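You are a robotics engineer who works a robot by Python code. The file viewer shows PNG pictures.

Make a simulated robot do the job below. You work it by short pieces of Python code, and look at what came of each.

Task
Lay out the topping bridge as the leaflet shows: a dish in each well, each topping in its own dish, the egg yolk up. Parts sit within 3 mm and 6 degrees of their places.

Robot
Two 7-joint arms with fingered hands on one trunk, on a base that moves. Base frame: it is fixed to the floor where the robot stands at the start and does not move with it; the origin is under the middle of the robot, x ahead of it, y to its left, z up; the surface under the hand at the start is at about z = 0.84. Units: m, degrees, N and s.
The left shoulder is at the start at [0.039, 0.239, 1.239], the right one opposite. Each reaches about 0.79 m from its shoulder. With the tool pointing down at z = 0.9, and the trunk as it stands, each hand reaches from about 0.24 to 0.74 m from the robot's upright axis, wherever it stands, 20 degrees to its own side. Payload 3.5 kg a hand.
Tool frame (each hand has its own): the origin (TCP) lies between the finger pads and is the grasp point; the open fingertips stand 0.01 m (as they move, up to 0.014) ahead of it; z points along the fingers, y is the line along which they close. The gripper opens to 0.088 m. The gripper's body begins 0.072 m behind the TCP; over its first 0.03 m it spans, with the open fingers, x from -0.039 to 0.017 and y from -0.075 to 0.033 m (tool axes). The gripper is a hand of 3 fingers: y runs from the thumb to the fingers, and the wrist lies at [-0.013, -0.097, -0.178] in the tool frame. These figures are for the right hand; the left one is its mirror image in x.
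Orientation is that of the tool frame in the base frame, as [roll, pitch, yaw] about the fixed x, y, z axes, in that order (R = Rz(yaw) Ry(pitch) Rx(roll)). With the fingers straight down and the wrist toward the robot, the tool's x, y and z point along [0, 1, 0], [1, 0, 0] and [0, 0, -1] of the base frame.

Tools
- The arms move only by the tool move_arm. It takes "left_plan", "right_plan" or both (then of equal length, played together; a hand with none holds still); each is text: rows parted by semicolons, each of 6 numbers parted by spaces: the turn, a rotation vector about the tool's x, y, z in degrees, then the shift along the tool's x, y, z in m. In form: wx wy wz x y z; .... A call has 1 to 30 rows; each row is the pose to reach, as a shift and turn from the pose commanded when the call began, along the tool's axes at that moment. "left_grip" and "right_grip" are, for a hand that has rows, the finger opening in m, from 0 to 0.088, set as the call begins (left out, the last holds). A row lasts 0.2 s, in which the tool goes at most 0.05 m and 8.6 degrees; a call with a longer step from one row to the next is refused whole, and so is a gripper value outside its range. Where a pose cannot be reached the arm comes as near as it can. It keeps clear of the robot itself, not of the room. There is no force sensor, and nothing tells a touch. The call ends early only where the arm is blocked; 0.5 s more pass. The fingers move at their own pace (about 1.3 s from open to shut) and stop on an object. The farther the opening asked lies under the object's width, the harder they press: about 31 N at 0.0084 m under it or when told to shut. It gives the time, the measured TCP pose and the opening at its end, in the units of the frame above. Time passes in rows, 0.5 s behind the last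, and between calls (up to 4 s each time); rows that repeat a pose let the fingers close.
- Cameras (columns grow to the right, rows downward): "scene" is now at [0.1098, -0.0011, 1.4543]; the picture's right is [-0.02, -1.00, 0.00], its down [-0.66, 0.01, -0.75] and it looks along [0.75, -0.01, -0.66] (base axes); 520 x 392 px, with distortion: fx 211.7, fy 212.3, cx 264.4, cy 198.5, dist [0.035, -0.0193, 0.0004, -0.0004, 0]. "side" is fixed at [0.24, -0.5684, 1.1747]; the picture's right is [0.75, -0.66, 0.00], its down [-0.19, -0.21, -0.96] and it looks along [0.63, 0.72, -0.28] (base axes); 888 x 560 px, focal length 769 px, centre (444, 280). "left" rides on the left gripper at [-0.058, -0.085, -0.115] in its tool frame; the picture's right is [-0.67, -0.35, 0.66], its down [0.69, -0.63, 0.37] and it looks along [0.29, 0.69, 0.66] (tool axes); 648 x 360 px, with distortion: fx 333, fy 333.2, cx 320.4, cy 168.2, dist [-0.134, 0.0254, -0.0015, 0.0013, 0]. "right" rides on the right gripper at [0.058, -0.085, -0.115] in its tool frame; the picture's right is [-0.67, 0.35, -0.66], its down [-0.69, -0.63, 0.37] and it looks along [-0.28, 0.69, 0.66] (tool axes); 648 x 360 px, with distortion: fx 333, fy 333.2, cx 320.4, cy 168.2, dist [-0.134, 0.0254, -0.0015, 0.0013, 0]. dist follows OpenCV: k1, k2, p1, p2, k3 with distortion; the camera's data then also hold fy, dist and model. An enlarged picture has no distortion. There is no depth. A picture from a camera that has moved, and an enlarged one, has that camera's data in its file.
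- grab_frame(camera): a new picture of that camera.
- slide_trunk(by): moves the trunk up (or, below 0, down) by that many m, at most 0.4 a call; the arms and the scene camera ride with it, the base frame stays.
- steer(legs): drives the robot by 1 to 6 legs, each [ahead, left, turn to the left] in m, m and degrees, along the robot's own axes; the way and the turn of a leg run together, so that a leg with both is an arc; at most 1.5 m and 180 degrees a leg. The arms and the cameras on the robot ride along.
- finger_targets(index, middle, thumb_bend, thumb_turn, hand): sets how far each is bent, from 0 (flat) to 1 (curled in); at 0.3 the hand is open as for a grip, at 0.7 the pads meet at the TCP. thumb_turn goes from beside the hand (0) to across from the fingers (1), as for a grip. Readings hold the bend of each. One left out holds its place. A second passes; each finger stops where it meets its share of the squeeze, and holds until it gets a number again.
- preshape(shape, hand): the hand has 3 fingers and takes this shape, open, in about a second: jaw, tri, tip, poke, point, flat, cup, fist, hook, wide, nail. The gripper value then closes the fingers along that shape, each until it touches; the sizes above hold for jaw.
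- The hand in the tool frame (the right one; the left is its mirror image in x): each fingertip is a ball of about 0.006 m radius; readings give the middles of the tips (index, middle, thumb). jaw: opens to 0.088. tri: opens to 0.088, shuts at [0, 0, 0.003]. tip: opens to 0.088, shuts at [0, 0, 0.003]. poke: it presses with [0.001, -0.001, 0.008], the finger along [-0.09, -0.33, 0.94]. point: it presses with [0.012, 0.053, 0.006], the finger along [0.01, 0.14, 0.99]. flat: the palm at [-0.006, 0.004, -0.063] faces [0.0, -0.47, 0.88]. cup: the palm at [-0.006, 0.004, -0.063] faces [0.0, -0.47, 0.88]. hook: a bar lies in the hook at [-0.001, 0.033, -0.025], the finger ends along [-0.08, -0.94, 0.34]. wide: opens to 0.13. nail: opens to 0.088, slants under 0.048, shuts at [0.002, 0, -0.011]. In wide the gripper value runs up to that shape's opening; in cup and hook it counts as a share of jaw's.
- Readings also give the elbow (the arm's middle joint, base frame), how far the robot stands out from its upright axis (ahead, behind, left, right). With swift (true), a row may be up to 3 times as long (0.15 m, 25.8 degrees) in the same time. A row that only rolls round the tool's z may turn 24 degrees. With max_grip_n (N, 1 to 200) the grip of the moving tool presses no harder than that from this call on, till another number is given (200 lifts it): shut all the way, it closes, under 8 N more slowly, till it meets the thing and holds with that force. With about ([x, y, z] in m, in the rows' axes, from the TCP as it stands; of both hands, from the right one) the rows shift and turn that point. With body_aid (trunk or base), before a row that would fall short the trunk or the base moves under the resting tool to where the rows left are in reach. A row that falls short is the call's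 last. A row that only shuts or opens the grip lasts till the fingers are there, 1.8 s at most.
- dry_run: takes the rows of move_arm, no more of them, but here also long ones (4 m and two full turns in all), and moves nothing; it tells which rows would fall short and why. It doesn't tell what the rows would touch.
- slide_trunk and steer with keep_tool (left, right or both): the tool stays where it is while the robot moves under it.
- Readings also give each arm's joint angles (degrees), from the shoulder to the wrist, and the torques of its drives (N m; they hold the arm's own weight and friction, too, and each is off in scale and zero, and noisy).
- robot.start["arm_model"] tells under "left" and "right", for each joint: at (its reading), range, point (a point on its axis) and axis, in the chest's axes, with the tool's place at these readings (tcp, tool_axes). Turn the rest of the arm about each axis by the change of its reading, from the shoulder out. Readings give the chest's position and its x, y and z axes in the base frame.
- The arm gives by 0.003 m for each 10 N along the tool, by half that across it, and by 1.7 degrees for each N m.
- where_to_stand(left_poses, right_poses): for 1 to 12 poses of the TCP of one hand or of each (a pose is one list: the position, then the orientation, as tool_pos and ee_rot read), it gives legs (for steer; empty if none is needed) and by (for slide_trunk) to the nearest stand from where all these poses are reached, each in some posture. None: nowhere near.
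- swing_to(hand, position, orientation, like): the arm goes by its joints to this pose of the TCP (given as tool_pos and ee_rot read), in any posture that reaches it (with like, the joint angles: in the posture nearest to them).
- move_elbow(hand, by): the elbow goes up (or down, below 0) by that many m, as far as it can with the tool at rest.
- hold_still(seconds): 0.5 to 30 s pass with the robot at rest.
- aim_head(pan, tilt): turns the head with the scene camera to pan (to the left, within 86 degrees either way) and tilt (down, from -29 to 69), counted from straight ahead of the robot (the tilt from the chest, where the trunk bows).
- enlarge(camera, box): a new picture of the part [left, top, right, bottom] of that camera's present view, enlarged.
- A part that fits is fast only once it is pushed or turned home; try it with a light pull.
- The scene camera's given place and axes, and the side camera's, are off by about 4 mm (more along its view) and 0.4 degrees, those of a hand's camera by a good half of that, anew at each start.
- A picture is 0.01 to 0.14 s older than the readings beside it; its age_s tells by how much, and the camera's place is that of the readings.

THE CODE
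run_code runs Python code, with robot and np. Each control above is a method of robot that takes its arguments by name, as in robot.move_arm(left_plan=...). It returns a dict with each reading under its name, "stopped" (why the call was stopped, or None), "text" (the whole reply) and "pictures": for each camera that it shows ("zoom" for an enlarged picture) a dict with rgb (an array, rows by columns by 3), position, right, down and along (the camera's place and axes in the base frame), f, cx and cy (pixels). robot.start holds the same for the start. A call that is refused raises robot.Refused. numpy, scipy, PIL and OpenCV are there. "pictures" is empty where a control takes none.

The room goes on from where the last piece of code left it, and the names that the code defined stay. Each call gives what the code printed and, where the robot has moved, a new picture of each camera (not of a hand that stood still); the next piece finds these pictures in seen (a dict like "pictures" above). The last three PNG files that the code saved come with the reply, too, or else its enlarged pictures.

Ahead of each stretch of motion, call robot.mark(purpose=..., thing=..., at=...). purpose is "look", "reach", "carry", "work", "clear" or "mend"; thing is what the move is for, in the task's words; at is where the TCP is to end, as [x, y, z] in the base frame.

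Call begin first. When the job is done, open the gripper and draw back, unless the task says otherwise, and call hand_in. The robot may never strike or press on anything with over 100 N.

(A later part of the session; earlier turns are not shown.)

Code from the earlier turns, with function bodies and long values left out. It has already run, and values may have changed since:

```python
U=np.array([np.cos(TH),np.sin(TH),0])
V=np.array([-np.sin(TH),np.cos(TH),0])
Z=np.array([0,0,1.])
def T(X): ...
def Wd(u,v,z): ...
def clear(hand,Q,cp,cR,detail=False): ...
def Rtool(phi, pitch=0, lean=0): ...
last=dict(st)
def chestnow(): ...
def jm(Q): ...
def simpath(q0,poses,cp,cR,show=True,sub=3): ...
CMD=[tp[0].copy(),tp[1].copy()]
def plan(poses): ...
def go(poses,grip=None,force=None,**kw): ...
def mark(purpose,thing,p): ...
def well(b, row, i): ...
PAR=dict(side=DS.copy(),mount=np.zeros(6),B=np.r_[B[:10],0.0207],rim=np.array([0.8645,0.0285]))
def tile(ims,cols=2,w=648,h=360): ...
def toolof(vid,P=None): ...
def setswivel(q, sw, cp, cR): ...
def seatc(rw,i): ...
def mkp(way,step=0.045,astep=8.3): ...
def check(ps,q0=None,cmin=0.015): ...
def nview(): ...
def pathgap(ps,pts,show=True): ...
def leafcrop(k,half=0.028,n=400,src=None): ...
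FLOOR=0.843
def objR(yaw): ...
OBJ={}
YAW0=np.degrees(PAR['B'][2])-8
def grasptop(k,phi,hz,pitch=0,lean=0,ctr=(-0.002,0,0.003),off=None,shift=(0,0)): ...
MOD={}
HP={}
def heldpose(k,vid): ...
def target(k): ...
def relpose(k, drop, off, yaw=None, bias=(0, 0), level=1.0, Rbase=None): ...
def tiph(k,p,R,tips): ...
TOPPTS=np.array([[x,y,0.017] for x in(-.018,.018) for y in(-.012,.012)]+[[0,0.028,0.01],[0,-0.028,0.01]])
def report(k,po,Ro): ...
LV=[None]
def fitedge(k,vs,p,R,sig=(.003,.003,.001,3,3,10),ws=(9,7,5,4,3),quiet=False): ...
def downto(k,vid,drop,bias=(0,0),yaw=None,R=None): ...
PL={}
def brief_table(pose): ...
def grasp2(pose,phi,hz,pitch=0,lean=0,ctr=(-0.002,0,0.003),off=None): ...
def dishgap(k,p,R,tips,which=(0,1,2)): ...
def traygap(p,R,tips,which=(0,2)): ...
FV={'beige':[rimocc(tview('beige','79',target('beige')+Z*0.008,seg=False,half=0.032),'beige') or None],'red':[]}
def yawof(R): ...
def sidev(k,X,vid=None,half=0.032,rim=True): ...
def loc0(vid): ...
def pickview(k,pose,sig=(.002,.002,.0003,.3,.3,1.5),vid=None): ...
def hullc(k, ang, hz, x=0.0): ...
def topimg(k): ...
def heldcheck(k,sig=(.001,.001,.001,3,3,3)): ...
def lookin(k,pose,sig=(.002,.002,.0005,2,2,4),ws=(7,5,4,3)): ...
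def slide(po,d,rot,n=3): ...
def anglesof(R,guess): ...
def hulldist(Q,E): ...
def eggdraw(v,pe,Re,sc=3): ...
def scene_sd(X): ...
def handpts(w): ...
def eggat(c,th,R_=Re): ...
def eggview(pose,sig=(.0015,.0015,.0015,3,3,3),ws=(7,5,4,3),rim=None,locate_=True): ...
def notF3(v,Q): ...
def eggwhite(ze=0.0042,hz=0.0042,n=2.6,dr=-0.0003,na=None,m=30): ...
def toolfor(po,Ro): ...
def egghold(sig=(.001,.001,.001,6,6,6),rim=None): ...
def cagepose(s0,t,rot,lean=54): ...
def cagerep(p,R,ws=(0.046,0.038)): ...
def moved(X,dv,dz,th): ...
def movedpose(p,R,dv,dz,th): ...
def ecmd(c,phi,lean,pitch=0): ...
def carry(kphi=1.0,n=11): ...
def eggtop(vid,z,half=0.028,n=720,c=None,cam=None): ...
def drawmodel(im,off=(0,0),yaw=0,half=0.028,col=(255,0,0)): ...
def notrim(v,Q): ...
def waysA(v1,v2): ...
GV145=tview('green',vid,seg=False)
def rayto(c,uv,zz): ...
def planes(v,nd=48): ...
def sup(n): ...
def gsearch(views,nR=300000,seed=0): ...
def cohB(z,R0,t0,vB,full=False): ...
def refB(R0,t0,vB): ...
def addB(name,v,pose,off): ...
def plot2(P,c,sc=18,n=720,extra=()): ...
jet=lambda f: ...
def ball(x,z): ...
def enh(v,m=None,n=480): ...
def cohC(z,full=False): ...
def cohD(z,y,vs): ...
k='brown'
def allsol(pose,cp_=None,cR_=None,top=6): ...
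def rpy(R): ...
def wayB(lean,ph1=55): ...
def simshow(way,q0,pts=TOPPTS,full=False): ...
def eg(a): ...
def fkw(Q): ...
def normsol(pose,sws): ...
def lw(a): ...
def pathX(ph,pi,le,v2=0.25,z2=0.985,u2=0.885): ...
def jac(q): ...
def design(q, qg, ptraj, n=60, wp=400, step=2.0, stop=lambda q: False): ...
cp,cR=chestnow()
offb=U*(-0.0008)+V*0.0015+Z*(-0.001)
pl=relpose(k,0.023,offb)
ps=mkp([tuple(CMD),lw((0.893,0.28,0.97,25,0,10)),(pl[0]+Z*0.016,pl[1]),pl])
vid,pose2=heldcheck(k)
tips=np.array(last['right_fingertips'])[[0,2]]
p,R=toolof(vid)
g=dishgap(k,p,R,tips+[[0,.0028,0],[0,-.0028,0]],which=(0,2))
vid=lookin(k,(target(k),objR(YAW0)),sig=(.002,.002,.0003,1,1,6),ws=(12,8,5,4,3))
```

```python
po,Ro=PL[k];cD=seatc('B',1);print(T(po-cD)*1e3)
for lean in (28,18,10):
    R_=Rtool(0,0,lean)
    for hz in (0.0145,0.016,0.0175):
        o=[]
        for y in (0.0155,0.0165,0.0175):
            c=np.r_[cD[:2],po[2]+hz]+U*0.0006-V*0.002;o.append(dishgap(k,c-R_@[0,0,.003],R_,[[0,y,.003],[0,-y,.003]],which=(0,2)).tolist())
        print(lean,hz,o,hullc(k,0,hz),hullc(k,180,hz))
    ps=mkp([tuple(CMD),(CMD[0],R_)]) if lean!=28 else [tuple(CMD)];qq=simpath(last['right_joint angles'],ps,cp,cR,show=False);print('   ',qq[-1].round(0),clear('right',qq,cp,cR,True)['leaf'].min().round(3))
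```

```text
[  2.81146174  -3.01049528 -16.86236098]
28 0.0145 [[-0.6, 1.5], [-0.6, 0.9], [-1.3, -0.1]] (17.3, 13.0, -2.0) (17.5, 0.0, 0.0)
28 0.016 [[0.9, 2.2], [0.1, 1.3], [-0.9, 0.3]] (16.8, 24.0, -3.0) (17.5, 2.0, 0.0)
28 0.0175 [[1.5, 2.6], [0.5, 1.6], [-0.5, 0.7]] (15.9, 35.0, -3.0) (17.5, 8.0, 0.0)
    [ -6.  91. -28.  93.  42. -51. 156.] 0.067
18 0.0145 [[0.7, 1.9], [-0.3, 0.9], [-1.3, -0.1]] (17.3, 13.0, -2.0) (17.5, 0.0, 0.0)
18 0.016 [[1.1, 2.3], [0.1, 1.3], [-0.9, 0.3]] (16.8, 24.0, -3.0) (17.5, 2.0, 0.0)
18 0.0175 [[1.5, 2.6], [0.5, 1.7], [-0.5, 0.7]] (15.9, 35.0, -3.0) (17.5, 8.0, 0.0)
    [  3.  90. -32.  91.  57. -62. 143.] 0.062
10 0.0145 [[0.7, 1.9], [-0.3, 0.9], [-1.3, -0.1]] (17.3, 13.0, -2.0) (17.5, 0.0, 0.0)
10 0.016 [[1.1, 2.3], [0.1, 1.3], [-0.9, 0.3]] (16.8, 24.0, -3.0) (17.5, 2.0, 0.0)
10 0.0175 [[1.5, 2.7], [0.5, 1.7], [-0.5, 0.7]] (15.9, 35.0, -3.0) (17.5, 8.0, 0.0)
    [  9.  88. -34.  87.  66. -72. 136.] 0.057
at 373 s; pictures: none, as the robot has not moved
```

```python
p,R=toolof(vid);tips=np.array(last['right_fingertips'])[[0,2]];mid=p+R@tips.mean(0)
d=(cD+U*0.0008)-mid;d=U*(d@U)+V*((po-mid)@V+0.0003)+Z*(po[2]+0.0158-mid[2]);print(T(d)*1e3)
mark('mend','brown topping',CMD[0]+d);p0=CMD[0].copy()
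go([(p0+d*[1,1,0.3],CMD[1]),(p0+d,CMD[1])],grip=0.0205)
go([(CMD[0],CMD[1])],grip=0.0,force=2)
vid=lookin(k,PL[k],sig=(.002,.002,.0003,1.5,1.5,4))
```

```text
[-0.2809326  -2.1774206  -3.70119611]
t 374.0 stop None | TCP(uvz) [0.8948 0.2695 0.9025] phi 0.9 zax [-0.006  0.465 -0.885] w 0.0196 | q [-6.9, 91.8, -27.6, 94.1, 42.2, -51.6, 156.8] elb [ 0.776 -0.055  1.231] chest z 1.2362
EXTRA {"right joints allow a turn about the tool's z of": [50.0, -50.0]}
   err mm [-0.8  0.2  2.1] deg [-0.04 -0.43  0.2 ] swivel 29 leaf 0.068 tips [[0.001, 0.0137, 0.0029], [-0.0083, -0.0029, -0.0409], [-0.0006, -0.0146, 0.0023]]
t 374.9 stop None | TCP(uvz) [0.8948 0.2694 0.9024] phi 0.8 zax [-0.006  0.465 -0.885] w 0.0178 | q [-7.0, 91.8, -27.6, 94.1, 42.2, -51.5, 156.8] elb [ 0.776 -0.055  1.231] chest z 1.2362
EXTRA {"right joints allow a turn about the tool's z of": [50.0, -50.0]}
   err mm [-0.8  0.1  2. ] deg [ 0.02 -0.43  0.28] swivel 29 leaf 0.068 tips [[0.0008, 0.0152, 0.0033], [-0.0078, -0.0028, -0.0424], [0.0, -0.0147, 0.003]]
view 173 [-1.7 -0.1  0.1 -0.9 -0.8 -0.3] n 347 med 0.19 inl 0.97 | true-cmd uvz [-1.2  1.8 -0.4] [ 0.11 -0.28  0.35] {'sB0': [0.8, 0.3], 'sB1': [-0.8, 1.0], 'sB2': [0.8, -0.3], 'sF0': [-0.5, 0.4], 'sF1': [0.6, 1.3]}
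  edge fit brown d(uvz) mm [-1.1  0.2 -0. ] rot [-0.2  0.1 -0.3] | n 94 med 0.25 mean 0.07 sd [0.3 0.2 0.3] [1.4 1.5 1.7]
>> brown off target (uvz mm) [ 1.3 -2.3  0. ] yaw -1.2 up [0.002 0.005 1.   ]
tips [[14.6, 1.7, 16.9], [-15.3, -0.0, 16.8]] gap [1.2 3.7]
at 375 s; pictures: scene, right, side, z1.png
```

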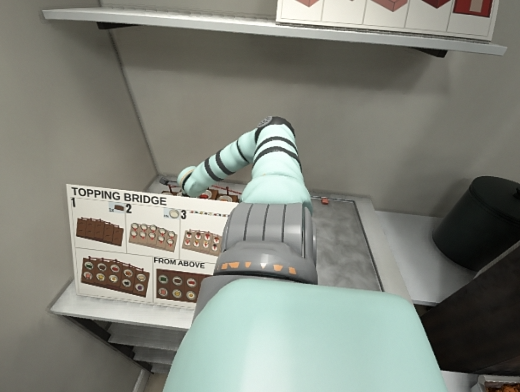

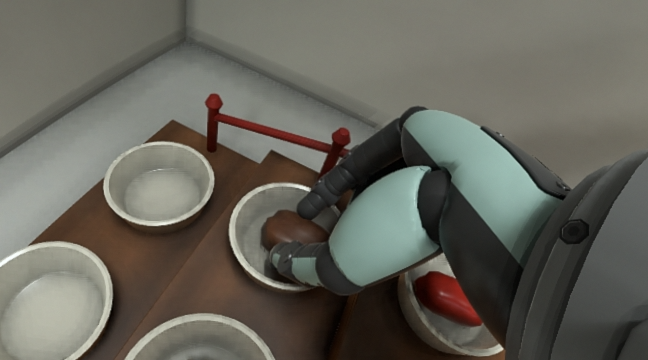

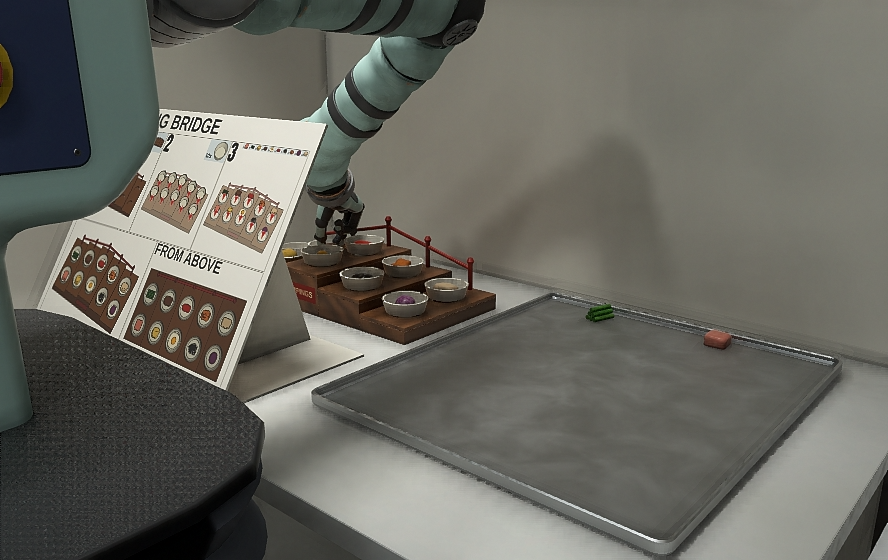

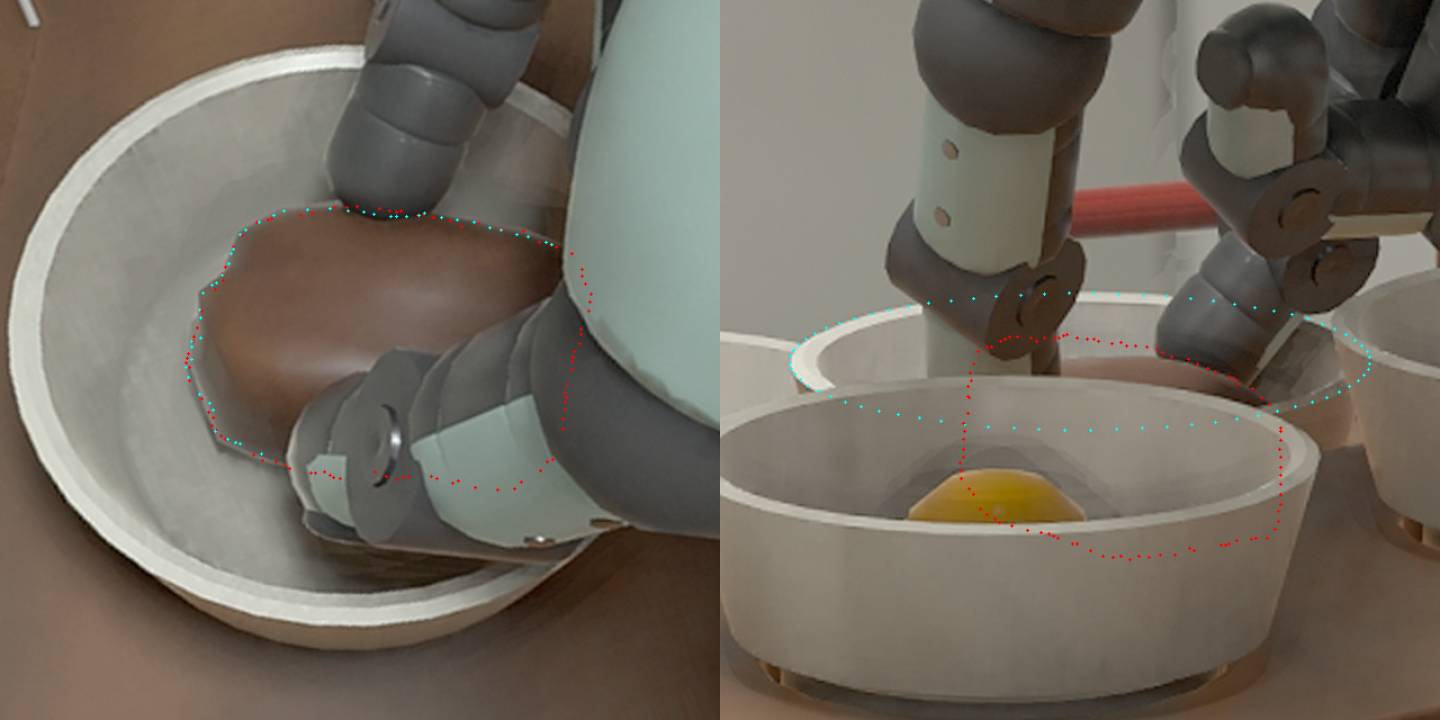

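```python
go(slide(PL[k][0],-U*0.0013+V*0.0021,1.0,n=2))
vid=lookin(k,(target(k),objR(YAW0)),sig=(.002,.002,.0003,1.5,1.5,4),ws=(9,7,5,4,3))
```

```text
t 375.7 stop None | TCP(uvz) [0.894  0.2727 0.9017] phi 2.1 zax [-0.019  0.471 -0.882] w 0.0178 | q [-7.1, 91.7, -27.6, 93.8, 41.1, -49.9, 156.0] elb [ 0.776 -0.055  1.231] chest z 1.2362
EXTRA {"right joints allow a turn about the tool's z of": [50.0, -150.0]}
   err mm [-0.4  1.4  1.3] deg [ 0.26 -0.03  0.02] swivel 29 leaf 0.069 tips [[0.0001, 0.0151, 0.0032], [-0.0078, -0.0028, -0.0424], [0.0, -0.0147, 0.003]]
view 174 [-1.1 -0.6  0.1 -0.5 -0.4 -0.3] n 356 med 0.2 inl 0.96 | true-cmd uvz [-0.7  2.  -0.2] [0.21 0.08 0.07] {'sB0': [0.7, 0.3], 'sB1': [-0.9, 1.2], 'sB2': [0.8, -0.3], 'sF0': [-0.5, 0.4], 'sF1': [0.6, 1.3]}
  edge fit brown d(uvz) mm [ 0.6 -0.1  0. ] rot [-0.1  0.1 -0.7] | n 98 med 0.23 mean -0.02 sd [0.3 0.2 0.3] [1.4 1.5 1.6]
>> brown off target (uvz mm) [ 0.6 -0.2  0. ] yaw -0.7 up [0.002 0.002 1.   ]
tips [[14.4, 1.5, 16.8], [-15.4, 0.0, 16.9]] gap [1.7 3.3]
at 376 s; pictures: scene, side, z1.png
```

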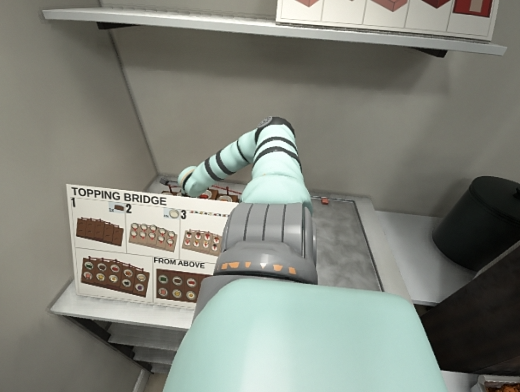

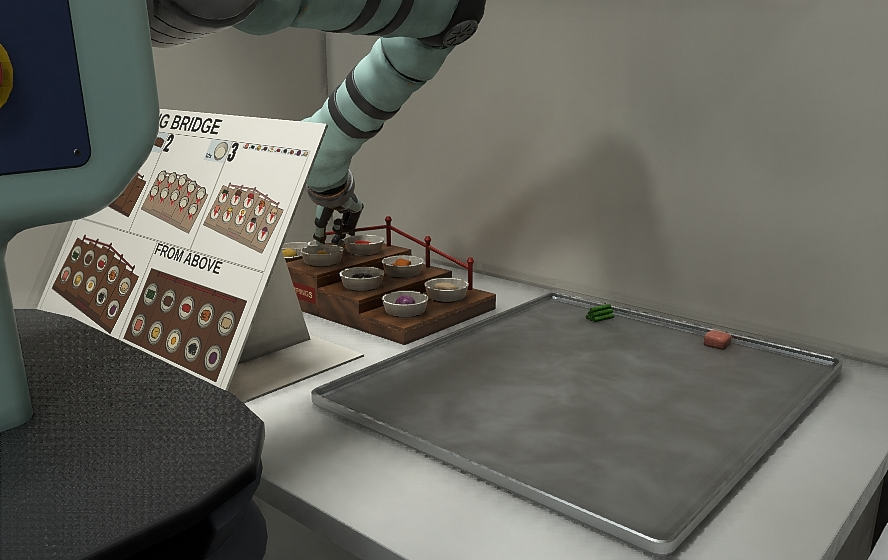

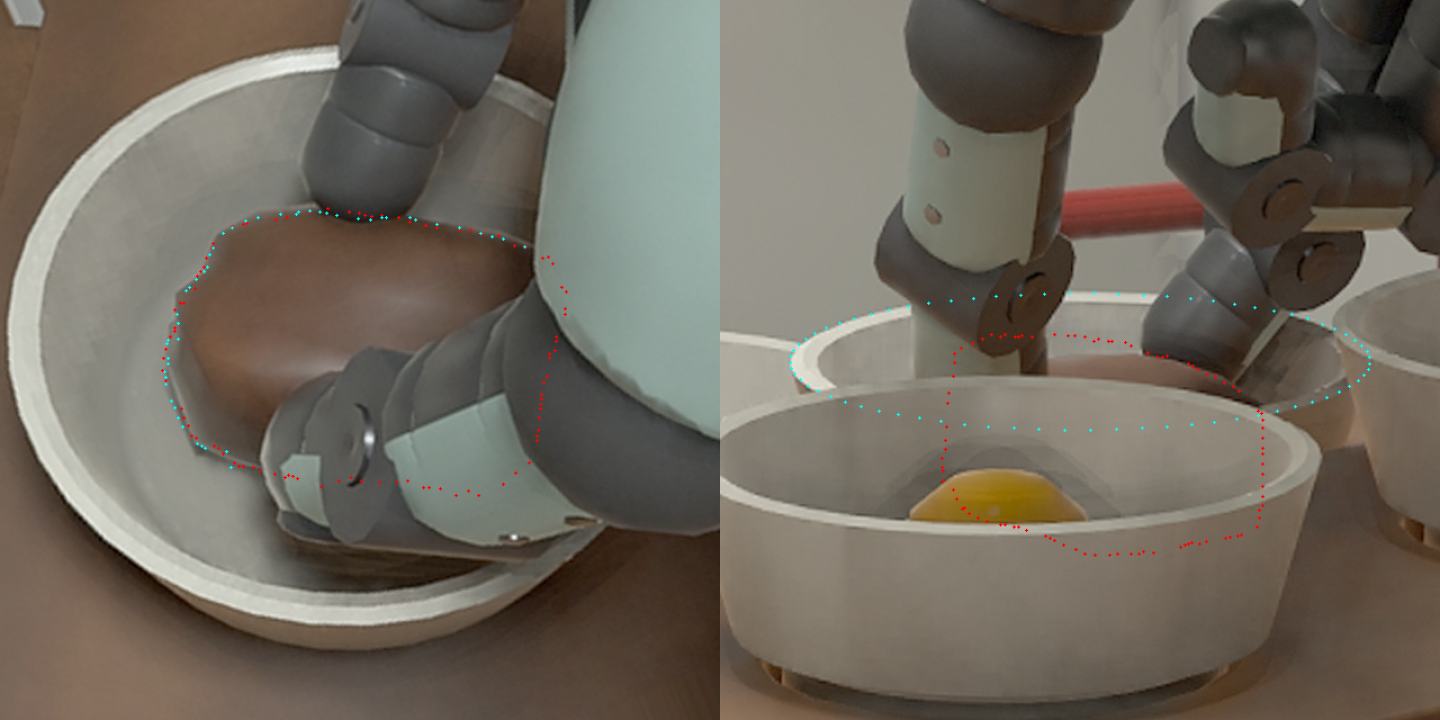

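```python
kb=k;k='green';M=MOD[k];print(M.min(0),M.max(0),T(np.r_[OBJ[k][:2],0]),OBJ[k][2])
pg_,Rg_,ims=fitedge(k,[GV145],np.r_[OBJ[k][:2],FLOOR],objR(OBJ[k][2]),sig=(.002,.002,.0002,.3,.3,3));print(T(pg_),yawof(Rg_))
vs=sidev(k,np.r_[OBJ[k][:2],FLOOR+0.008],None,rim=False);ps_,Rs_,im2=fitedge(k,[vs],np.r_[OBJ[k][:2],FLOOR],objR(OBJ[k][2]),sig=(.002,.002,.0002,.3,.3,3))
tile(ims+im2+[leafcrop(k).astype(np.uint8),topimg(k)],2,640,640).save('z1.png')
cp,cR=chestnow()
for lean in (0,):
    for ph in (-17,):print('pick',ph,brief_table(grasptop(k,ph,0.0135,ctr=(0,0,.003))))
for ph in (90,):print('place',ph,brief_table((target(k)+Z*0.028,Rtool(ph))))
print('pink place',brief_table((target('pink')+Z*0.025,Rtool(90))))
```

```text
[-0.00945    -0.016       0.00001726] [0.00945    0.016      0.01719434] [ 1.0006 -0.1324  0.    ] 73.2
  edge fit green d(uvz) mm [ 0.1 -0.6  0.1] rot [-0.   0.  -0.6] | n 205 med 0.18 mean -0.15 sd [0.2 0.1 0.2] [0.3 0.3 0.5]
[ 1.00064854 -0.13302764  0.843065  ] 72.57263991297887
  edge fit green d(uvz) mm [1.4 1.2 0. ] rot [ 0.   0.1 -0.2] | n 180 med 0.10 mean -0.00 sd [0.5 0.4 0.2] [0.3 0.3 0.9]
pick -17 -44:b12 j37 -35:b12 j32 -25:b12 j26 -8:b12 j18 4:b12 j12 14:b12 j7 19:b12 j6 q4=83
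place 90 -44:l-37 j46 -37:l-36 j46 -23:l-25 j46 -17:l-18 j46 -5:l-5 j46 3:l5 j41 16:l22 j27 23:l30 j19 32:l41 j7 q4=48
pink place -46:l-29 j70 -34:l-24 j70 -24:l-20 j70 -14:l-11 j70 -3:l3 j69 4:l14 j64 13:l29 j59 24:l48 j49 36:l64 j34 q4=74
at 376 s; pictures: z1.png
```

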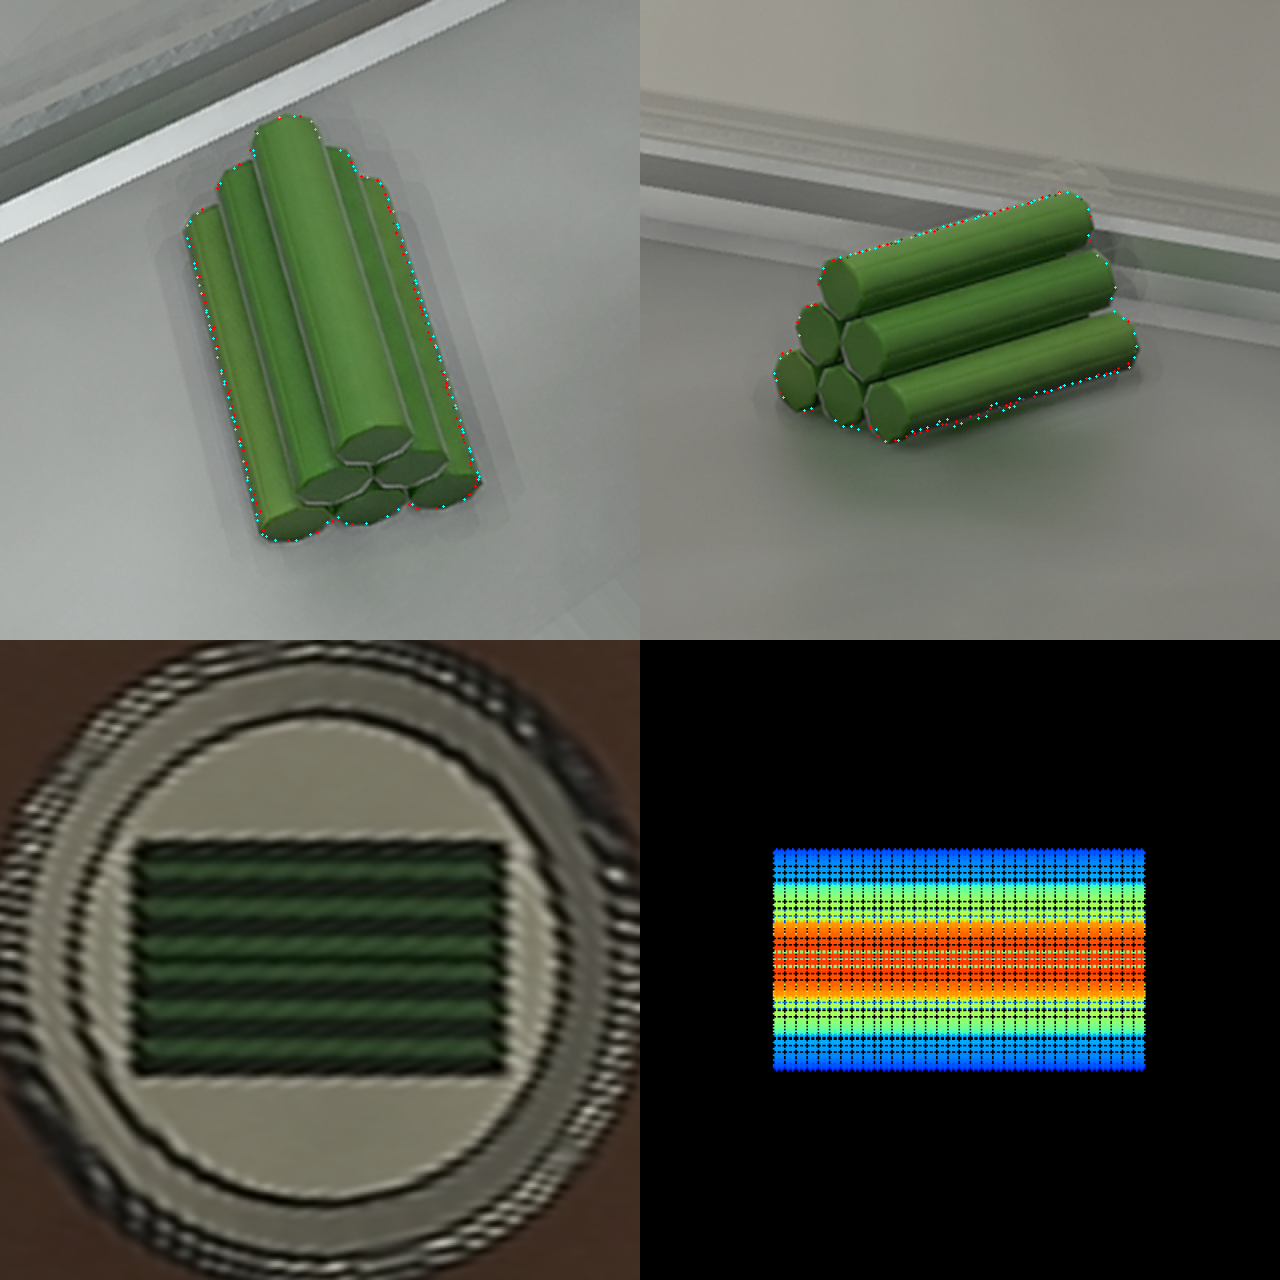

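```python
for lean in (-20,-10,0,10,20):
    print(lean,'pick',brief_table(grasptop(k,-17,0.0135,lean=lean,ctr=(0,0,.003))));print('    place',brief_table((target(k)+Z*0.028,Rtool(90,0,lean))))
for pi in (6,12):print('pitch',pi,'place',brief_table((target(k)+Z*0.028,Rtool(90,pi,0))))
print('across: place phi0',brief_table((target(k)+Z*0.022,Rtool(0))))
```

```text
-20 pick -44:b11 j42 -35:b11 j37 -26:b11 j33 -13:b11 j27 -3:b11 j23 2:b11 j20 17:b11 j15 35:b11 j11 44:b11 j9 q4=77
    place -43:l-32 j66 -34:l-29 j66 -23:l-24 j66 -14:l-15 j66 -4:l-2 j66 4:l12 j66 16:l30 j65 24:l43 j62 33:l58 j59 45:l63 j48 q4=69
-10 pick -44:b12 j39 -35:b12 j34 -25:b12 j29 -6:b12 j20 5:b12 j15 27:b12 j7 31:b12 j5 39:b12 j3 q4=81
    place -46:l-39 j58 -35:l-37 j58 -25:l-29 j58 -14:l-17 j58 -4:l-2 j58 4:l11 j58 11:l20 j58 22:l36 j48 35:l55 j31 q4=60
0 pick -44:b12 j37 -35:b12 j32 -25:b12 j26 -8:b12 j18 4:b12 j12 14:b12 j7 19:b12 j6 q4=83
    place -44:l-37 j46 -37:l-36 j46 -23:l-25 j46 -17:l-18 j46 -5:l-5 j46 3:l5 j41 16:l22 j27 23:l30 j19 32:l41 j7 q4=48
10 pick -45:b13 j36 -35:b13 j30 -24:b13 j24 -9:b13 j16 -9:b13 j16 4:b13 j9 13:b13 j6 21:b13 j3 q4=83
    place -44:l-18 j25 -33:l-14 j25 -25:l-11 j25 -15:l-7 j26 -3:l-1 j26 4:l4 j18 20:l12 j3 q4=27
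20 pick -44:b14 j34 -32:b14 j27 -24:b14 j22 -16:b14 j18 -8:b14 j14 6:b14 j8 17:b14 j3 q4=84
    place none
pitch 6 place -48:l-40 j49 -34:l-36 j49 -24:l-28 j49 -16:l-20 j49 -4:l-6 j44 5:l6 j35 12:l15 j26 22:l26 j13 q4=51
pitch 12 place -44:l-34 j52 -36:l-31 j51 -25:l-25 j51 -13:l-14 j47 -4:l-5 j38 7:l7 j25 18:l19 j10 19:l21 j7 44:l49 j7 q4=53
across: place phi0 -45:l-34 j56 -31:l-29 j56 -24:l-27 j56 -14:l-19 j56 -5:l-7 j53 3:l6 j51 12:l19 j49 23:l37 j48 33:l47 j47 42:l47 j42 q4=58
at 376 s; pictures: none, as the robot has not moved
```

```python
q0=np.array(last['right_joint angles']);poseG=(Wd(1.0006,-0.1328,FLOOR),objR(72.6))
pk,Rk=grasp2(poseG,-17.4,0.0135,lean=-15,ctr=(0,0,.003))
p0=CMD[0].copy();w0=[tuple(CMD),(p0+Z*0.016,CMD[1])]
for name,w in (('A',[lw((0.90,0.255,0.955,2,0,18)),lw((0.915,0.10,0.985,-3,0,2)),lw((0.965,-0.07,0.94,-14,0,-12))]),('B',[lw((0.895,0.255,0.96,10,0,10)),lw((0.905,0.10,0.99,5,10,-8)),lw((0.965,-0.07,0.94,-12,3,-15))])):
    print(name);ps,qq=simshow(w0+w+[(pk+Z*0.035-U*0.006,Rk),(pk+Z*0.017-U*0.003,Rk)],q0);print(robot.dry_run(right_plan=plan(ps))['text'].split('\n')[0])
for sw in (15,5):
    mid=lw((0.897,0.262,0.955,8,0,20));ps=mkp(w0+[mid]);qq=simpath(q0,ps,cp,cR,show=False);q1,z1=setswivel(qq[-1],sw,cp,cR);print('elbow to',sw,q1.round(0),clear('right',q1[None],cp,cR,True)['leaf'].round(3))
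    simshow([mid,lw((0.915,0.10,0.985,5,0,6)),lw((0.965,-0.07,0.94,-12,0,-11)),(pk+Z*0.035-U*0.006,Rk),(pk+Z*0.017-U*0.003,Rk)],q1)
```

```text
A
   [0.895 0.271 0.924] [ -7.  96. -28.  96.  47. -51. 154.] sw 31 jm 18 leaf 61 err 0.1 elb [ 0.78 -0.05  1.25]
   [0.908 0.176 0.979] [-12. 123. -38. 105.  70. -43. 146.] sw 61 jm 24 shelf 51 err 0.1 elb [ 0.74 -0.03  1.38]
   [0.926 0.046 0.979] [-15. 133. -56. 110.  67. -30. 145.] sw 82 jm 14 shelf 42 err 0.1 elb [ 0.72 -0.02  1.41]
   [ 0.966 -0.074  0.939] [-23. 123. -63. 100.  72. -26. 136.] sw 92 jm 24 back 46 err 0.1 elb [ 0.75 -0.03  1.37]
   [ 0.999 -0.133  0.878] [-24. 108. -64.  83.  76. -27. 126.] sw 91 jm 39 back 14 err 0.1 elb [ 0.77 -0.07  1.3 ]
   [ 0.999 -0.133  0.878] [-24. 108. -64.  83.  76. -27. 126.] sw 91 jm 39 back 14 err 0.1 elb [ 0.77 -0.07  1.3 ]
every row is in reach
B
   [0.894 0.271 0.921] [ -7.  95. -28.  96.  46. -51. 154.] sw 31 jm 18 leaf 63 err 0.1 elb [ 0.78 -0.05  1.25]
   [0.896 0.238 0.969] [ -2. 107. -31.  99.  71. -61. 131.] sw 38 jm 40 shelf 53 err 0.1 elb [ 0.77 -0.04  1.31]
   [0.904 0.113 0.99 ] [-10. 128. -45. 115.  65. -57. 149.] sw 67 jm 19 leaf 46 err 0.1 elb [ 0.73 -0.03  1.4 ]
   [ 0.937 -0.006  0.967] [-14. 129. -60. 112.  63. -42. 148.] sw 83 jm 18 shelf 47 err 0.1 elb [ 0.73 -0.03  1.4 ]
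   [ 0.984 -0.114  0.92 ] [-20. 118. -69.  94.  69. -27. 135.] sw 93 jm 29 back 29 err 0.1 elb [ 0.76 -0.05  1.35]
   [ 0.999 -0.133  0.878] [-20. 108. -68.  84.  76. -27. 126.] sw 91 jm 39 back 14 err 0.1 elb [ 0.77 -0.07  1.3 ]
every row is in reach
elbow to 15 [-23.  88.   3.  96.  59. -61. 128.] [0.069]
   [0.898 0.24  0.963] [-33.  90.  11.  99.  61. -61. 128.] sw 19 jm 33 leaf 70 err 0.1 elb [ 0.78 -0.1   1.24]
   [0.912 0.119 0.985] [-62.  78.  41. 109.  67. -72. 117.] sw 14 jm 4 leaf 86 err 0.1 elb [ 0.76 -0.19  1.25]
   [ 0.941 -0.003  0.966] [-64.  66.  44. 107.  70. -85. 111.] sw 10 jm 2 back 71 err 0.2 elb [ 0.73 -0.24  1.23]
   [ 0.983 -0.114  0.92 ] [-63.  62.  37.  92.  66. -82. 105.] sw 15 jm 3 back 29 err 0.1 elb [ 0.72 -0.26  1.21]
   [ 0.999 -0.133  0.878] [-55.  62.  29.  82.  63. -78. 102.] sw 15 jm 11 back 14 err 0.1 elb [ 0.73 -0.24  1.18]
elbow to 5 [-21.  81.   8.  96.  59. -67. 123.] [0.069]
   [0.898 0.24  0.963] [-29.  82.  14.  99.  61. -68. 123.] sw 8 jm 37 leaf 70 err 0.1 elb [ 0.78 -0.11  1.21]
   [0.912 0.119 0.985] [-56.  74.  40. 109.  67. -77. 115.] sw 8 jm 10 leaf 86 err 0.1 elb [ 0.76 -0.2   1.23]
   [ 0.941 -0.003  0.966] [-64.  66.  44. 107.  70. -85. 111.] sw 10 jm 2 back 71 err 0.2 elb [ 0.73 -0.24  1.23]
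   [ 0.983 -0.114  0.92 ] [-63.  62.  37.  92.  66. -82. 105.] sw 15 jm 3 back 29 err 0.1 elb [ 0.72 -0.26  1.21]
   [ 0.999 -0.133  0.878] [-55.  62.  29.  82.  63. -78. 102.] sw 15 jm 11 back 14 err 0.1 elb [ 0.73 -0.24  1.18]
at 376 s; pictures: scene, side
```

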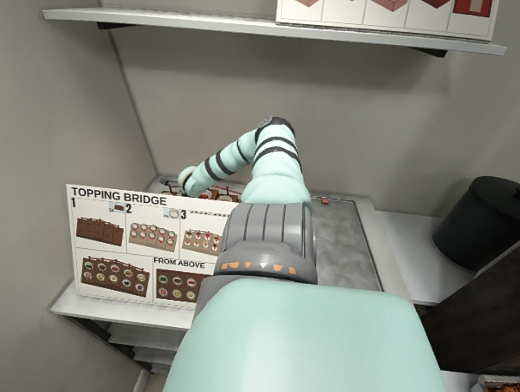

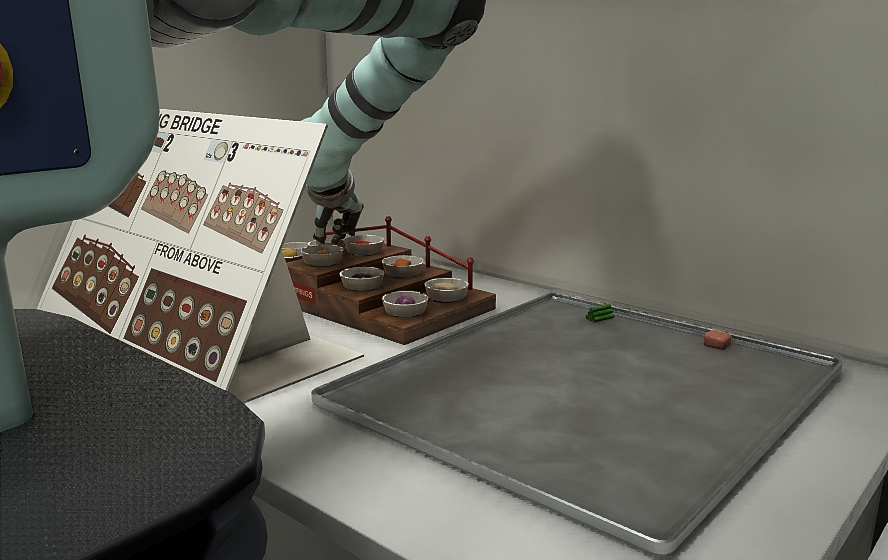

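```python
wA=w0+[lw((0.90,0.255,0.955,2,0,18)),lw((0.915,0.10,0.98,-3,0,2)),lw((0.965,-0.07,0.94,-14,0,-12)),(pk+Z*0.035-U*0.006,Rk),(pk+Z*0.017-U*0.003,Rk)]
psA=mkp(wA);qA=simpath(q0,psA,cp,cR,show=False)[-1]
plG=(target(k)+Z*0.042,Rtool(90,0,-15))
for w in ([lw((0.95,-0.04,0.95,-8,0,-15)),lw((0.905,0.15,0.98,10,0,-15)),lw((0.895,0.30,0.97,50,0,-15))],[lw((0.95,-0.04,0.95,0,0,-15)),lw((0.905,0.15,0.98,30,0,-15)),lw((0.895,0.30,0.97,68,0,-15))]):
    ps,qq=simshow([(pk+Z*0.02-U*0.006,Rk)]+w+[(plG[0]+Z*0.02-V*0.004,Rtool(85,0,-15)),plG],qA);D=clear('right',qq,cp,cR,True);print(len(ps),'max q6',qq[:,5].max().round(0),'jm',jm(qq).min().round(0),{n:round(float(v.min()),3) for n,v in D.items() if v.min()<0.06},pathgap(ps[2:-2],TOPPTS,False).min().round(3))
```

```text
[ 0.987 -0.118  0.897] [-25. 113. -63.  90.  73. -27. 131.] sw 92 jm 34 back 26 err 0.1 elb [ 0.77 -0.06  1.32]
   [ 0.943 -0.019  0.956] [-21. 128. -56. 106.  74. -34. 133.] sw 86 jm 19 shelf 45 err 0.1 elb [ 0.73 -0.02  1.39]
   [0.912 0.104 0.977] [-20. 127. -36. 106.  84. -52. 124.] sw 68 jm 20 shelf 49 err 0.1 elb [ 0.73 -0.02  1.39]
   [0.9   0.216 0.978] [-12. 101. -12.  97.  77. -78. 103.] sw 27 jm 46 leaf 63 err 0.1 elb [ 0.78 -0.05  1.28]
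   [0.895 0.297 0.971] [  5.  88. -16.  88.  68. -71.  71.] sw 9 jm 56 leaf 61 err 0.1 elb [ 0.78 -0.03  1.22]
   [0.894 0.334 0.948] [  9.  83. -17.  79.  72. -52.  34.] sw 5 jm 64 leaf 41 err 0.1 elb [ 0.77 -0.02  1.19]
   [0.894 0.352 0.905] [ 12.  75. -18.  67.  86. -43.  -6.] sw -1 jm 65 leaf 9 err 0.1 elb [ 0.76 -0.01  1.15]
   [0.894 0.352 0.905] [ 12.  75. -18.  67.  86. -43.  -6.] sw -1 jm 65 leaf 9 err 0.1 elb [ 0.76 -0.01  1.15]
19 max q6 -27.0 jm 18.0 {'leaf': 0.009, 'back': 0.026, 'shelf': 0.043, 'table': 0.051} 0.031
   [ 0.986 -0.117  0.897] [-25. 113. -63.  90.  69. -26. 133.] sw 93 jm 34 back 26 err 0.1 elb [ 0.77 -0.06  1.33]
   [ 0.942 -0.014  0.957] [-21. 129. -59. 109.  54. -30. 141.] sw 88 jm 18 shelf 45 err 0.1 elb [ 0.73 -0.02  1.39]
   [0.91  0.112 0.978] [-22. 132. -40. 110.  61. -36. 125.] sw 76 jm 15 shelf 51 err 0.1 elb [ 0.72 -0.01  1.4 ]
   [0.899 0.224 0.978] [-34. 122. -13.  98.  64. -36.  95.] sw 58 jm 25 shelf 51 err 0.1 elb [ 0.74 -0.01  1.36]
   [0.895 0.312 0.965] [-64. 135.   9.  79.  63.  -4.  73.] sw 71 jm 2 shelf 69 err 30.7 elb [0.71 0.06 1.35]
   [0.894 0.352 0.905] [-64. 145.   3.  68.  81.  26.  41.] sw 81 jm 2 left -13 err 181.6 elb [0.68 0.1  1.36]
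   [0.894 0.352 0.905] [-64. 145.   3.  68.  81.  26.  41.] sw 81 jm 2 left -13 err 181.6 elb [0.68 0.1  1.36]
16 max q6 26.0 jm 2.0 {'leaf': 0.059, 'back': 0.026, 'left': -0.013, 'shelf': 0.043, 'table': 0.052} 0.03
at 376 s; pictures: none, as the robot has not moved
```

```python
k='brown';mark('clear','brown topping',Wd(0.90,0.255,0.955))
ps=[(p0+Z*0.003,CMD[1]),(p0+Z*0.014,CMD[1]),(p0+Z*0.032+U*0.001-V*0.004,Rtool(2,0,24)),lw((0.90,0.258,0.955,2,0,18))]
if check(ps):
    go(ps,grip=0.0212)
    vid=lookin(k,PL[k],sig=(.002,.002,.0003,1,1,5),ws=(9,7,5,4,3));FV.setdefault(k,[]).append(LV[0])
    print('rel well',(T(PL[k][0]-well(PAR['B'],'B',1))*1e3).round(1),'rel dish',(T(PL[k][0]-seatc('B',1))*1e3).round(1))
```

```text
4 rows; pred q [ -4. 103. -29.  97.  63. -56. 143.] sw 35 jm 16 {'leaf': 0.06, 'table': 0.057} every row is in reach
t 376.9 stop None | TCP(uvz) [0.9002 0.2588 0.953 ] phi 2.1 zax [-0.016  0.307 -0.952] w 0.0218 | q [-5.3, 103.7, -28.4, 97.0, 63.0, -54.6, 143.5] elb [ 0.772 -0.043  1.29 ] chest z 1.2361
EXTRA {"right joints allow a turn about the tool's z of": [50.0, -30.0]}
   err mm [ 0.2  0.8 -2. ] deg [ 0.3 -0.1  0. ] swivel 36 leaf 0.065 tips [[-0.001, 0.0165, 0.0031], [-0.0073, -0.0033, -0.04], [0.0004, -0.0173, 0.0022]]
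view 175 [-1.4  0.1 -0.1 -0.8 -0.3 -1. ] n 438 med 0.21 inl 0.98 | true-cmd uvz [-1.2  2.6 -2.8] [ 0.19 -0.13  0.03] {'sB0': [0.8, 0.3], 'sB1': [-0.8, 1.2], 'sB2': [0.8, -0.4], 'sB3': [0.4, 0.7], 'sF0': [-0.5, 0.5], 'sF1': [0.6, 1.3]}
  edge fit brown d(uvz) mm [ 0.2  0.1 -0. ] rot [-0.  -0.   1.7] | n 149 med 0.24 mean 0.04 sd [0.2 0.2 0.3] [1.  1.  1.2]
>> brown off target (uvz mm) [ 0.7 -0.1 -0. ] yaw 1.0 up [0.001 0.002 1.   ]
tips [[20.4, -13.7, 68.3], [-13.4, -13.0, 69.7]] gap [43.2 45. ]
rel well [0.3 0.5 2.5] rel dish [  1.1  -0.7 -16.9]
at 377 s; pictures: scene, right, side, z1.png
```

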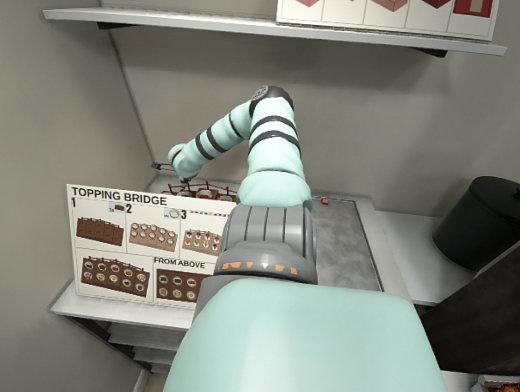

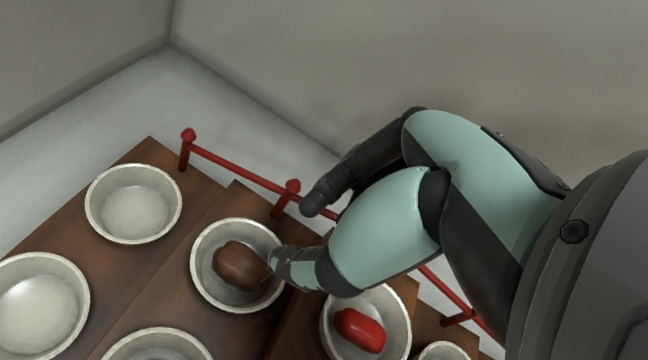

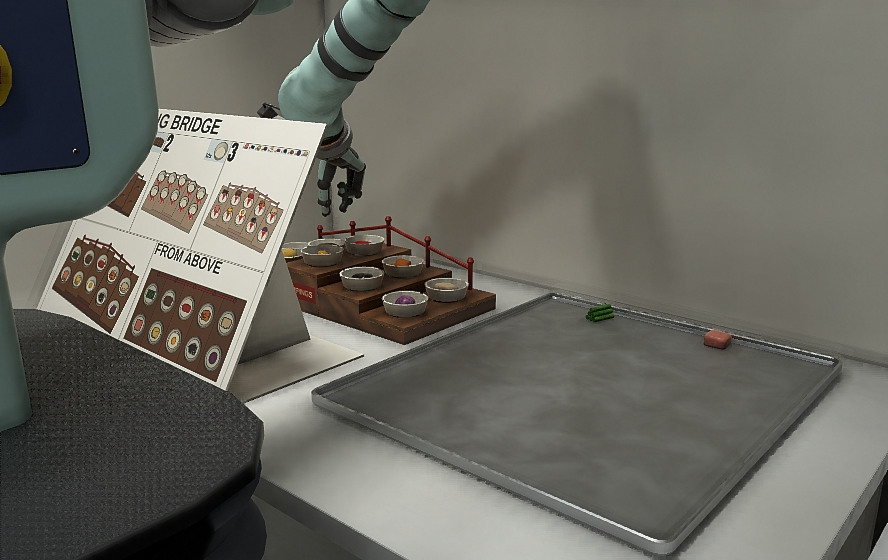

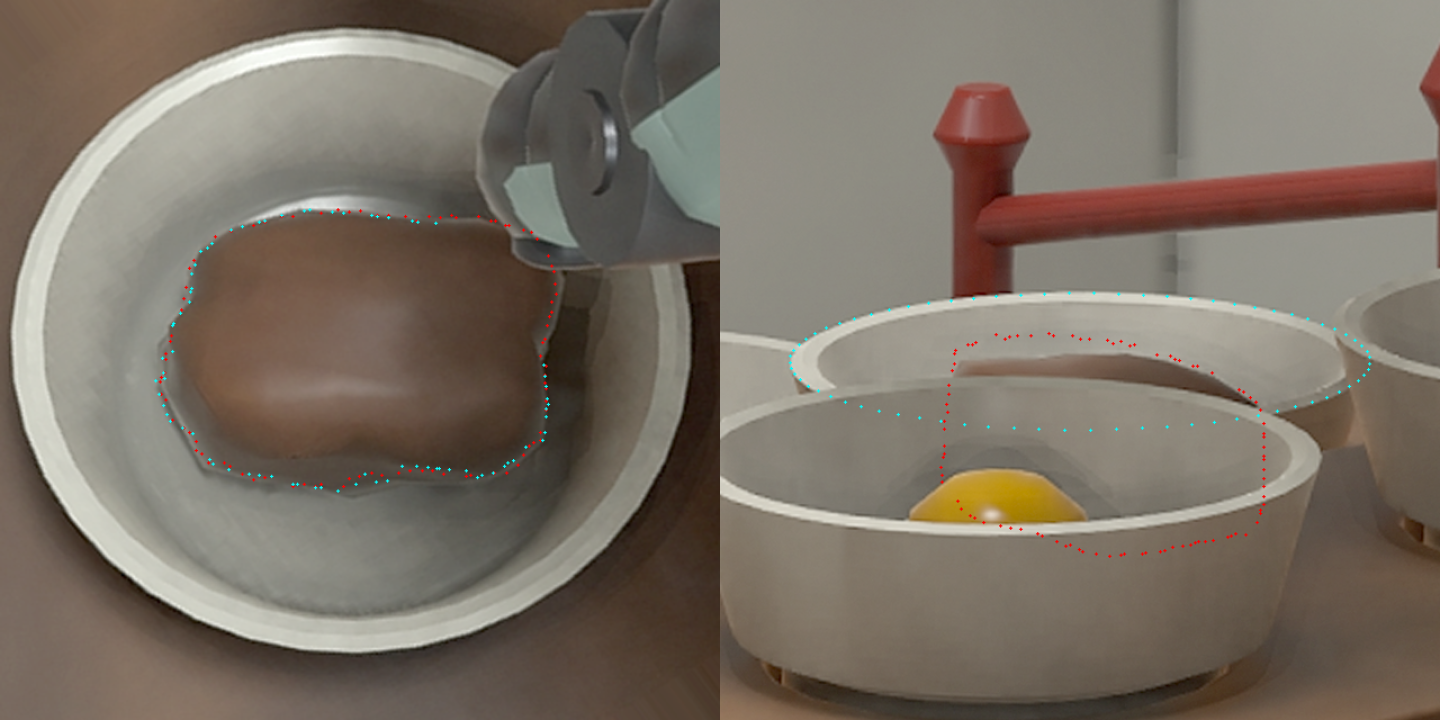

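```python
k='green';cp,cR=chestnow();q0=np.array(last['right_joint angles'])
ps,qq=simshow([tuple(CMD),lw((0.915,0.10,0.98,-3,0,2)),lw((0.965,-0.07,0.94,-14,0,-12)),(pk+Z*0.035-U*0.006,Rk),(pk+Z*0.015-U*0.002,Rk)],q0)
if check(ps,cmin=0.010):
    mark('reach','green topping',pk);r=go(ps,grip=0.039,force=8)
    vid,pose=pickview(k,poseG)
    p,R=toolof(vid);print('tray gap',traygap(p,R,np.array(last['right_fingertips'])[[0,2]]))
```

```text
[0.901 0.236 0.962] [ -9. 109. -30. 100.  65. -52. 146.] sw 43 jm 26 shelf 50 err 0.1 elb [ 0.77 -0.04  1.32]
   [0.913 0.115 0.98 ] [-15. 130. -47. 110.  67. -35. 148.] sw 74 jm 17 shelf 46 err 0.1 elb [ 0.72 -0.02  1.4 ]
   [ 0.942 -0.006  0.962] [-20. 130. -60. 107.  66. -27. 145.] sw 88 jm 17 shelf 41 err 0.1 elb [ 0.73 -0.02  1.4 ]
   [ 0.984 -0.116  0.918] [-27. 118. -64.  93.  72. -23. 133.] sw 96 jm 29 back 29 err 0.1 elb [ 0.76 -0.05  1.34]
   [ 1.    -0.133  0.876] [-25. 107. -62.  83.  77. -27. 126.] sw 91 jm 40 back 13 err 0.1 elb [ 0.77 -0.07  1.3 ]
12 rows; pred q [-25. 107. -62.  83.  77. -27. 126.] sw 91 jm 15 {'back': 0.013, 'shelf': 0.041, 'table': 0.03} every row is in reach
t 380.4 stop None | TCP(uvz) [ 1.0001 -0.1315  0.8764] phi -17.3 zax [-0.079 -0.248 -0.965] w 0.0386 | q [-24.1, 107.5, -63.7, 82.6, 76.9, -26.7, 125.1] elb [ 0.769 -0.065  1.3  ] chest z 1.2371
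EXTRA {"right joints allow a turn about the tool's z of": [80.0, -10.0]}
   err mm [0.3 1.4 0.4] deg [ 0.07 -0.1  -0.1 ] swivel 91 leaf 0.124 tips [[-0.0002, 0.0263, 0.0022], [-0.0073, -0.0033, -0.04], [0.0001, -0.0259, 0.0018]]
view 176 no bridge in view; true-cmd [ 0.4  0.4 -0.9]
  edge fit green d(uvz) mm [ 0.7 -2.7  0.2] rot [ 0.1 -0.  -0.2] | n 157 med 0.15 mean -0.11 sd [0.3 0.2 0.3] [0.3 0.3 0.6]
tips in object frame [[1.8, -24.3, 29.8], [2.0, 27.9, 30.2]] object in tool frame [ 2.8  2.  19.9]
tray gap (array([11.3, 51.7]), array([21.8, 22.3]))
at 380 s; pictures: scene, right, side, z1.png
```

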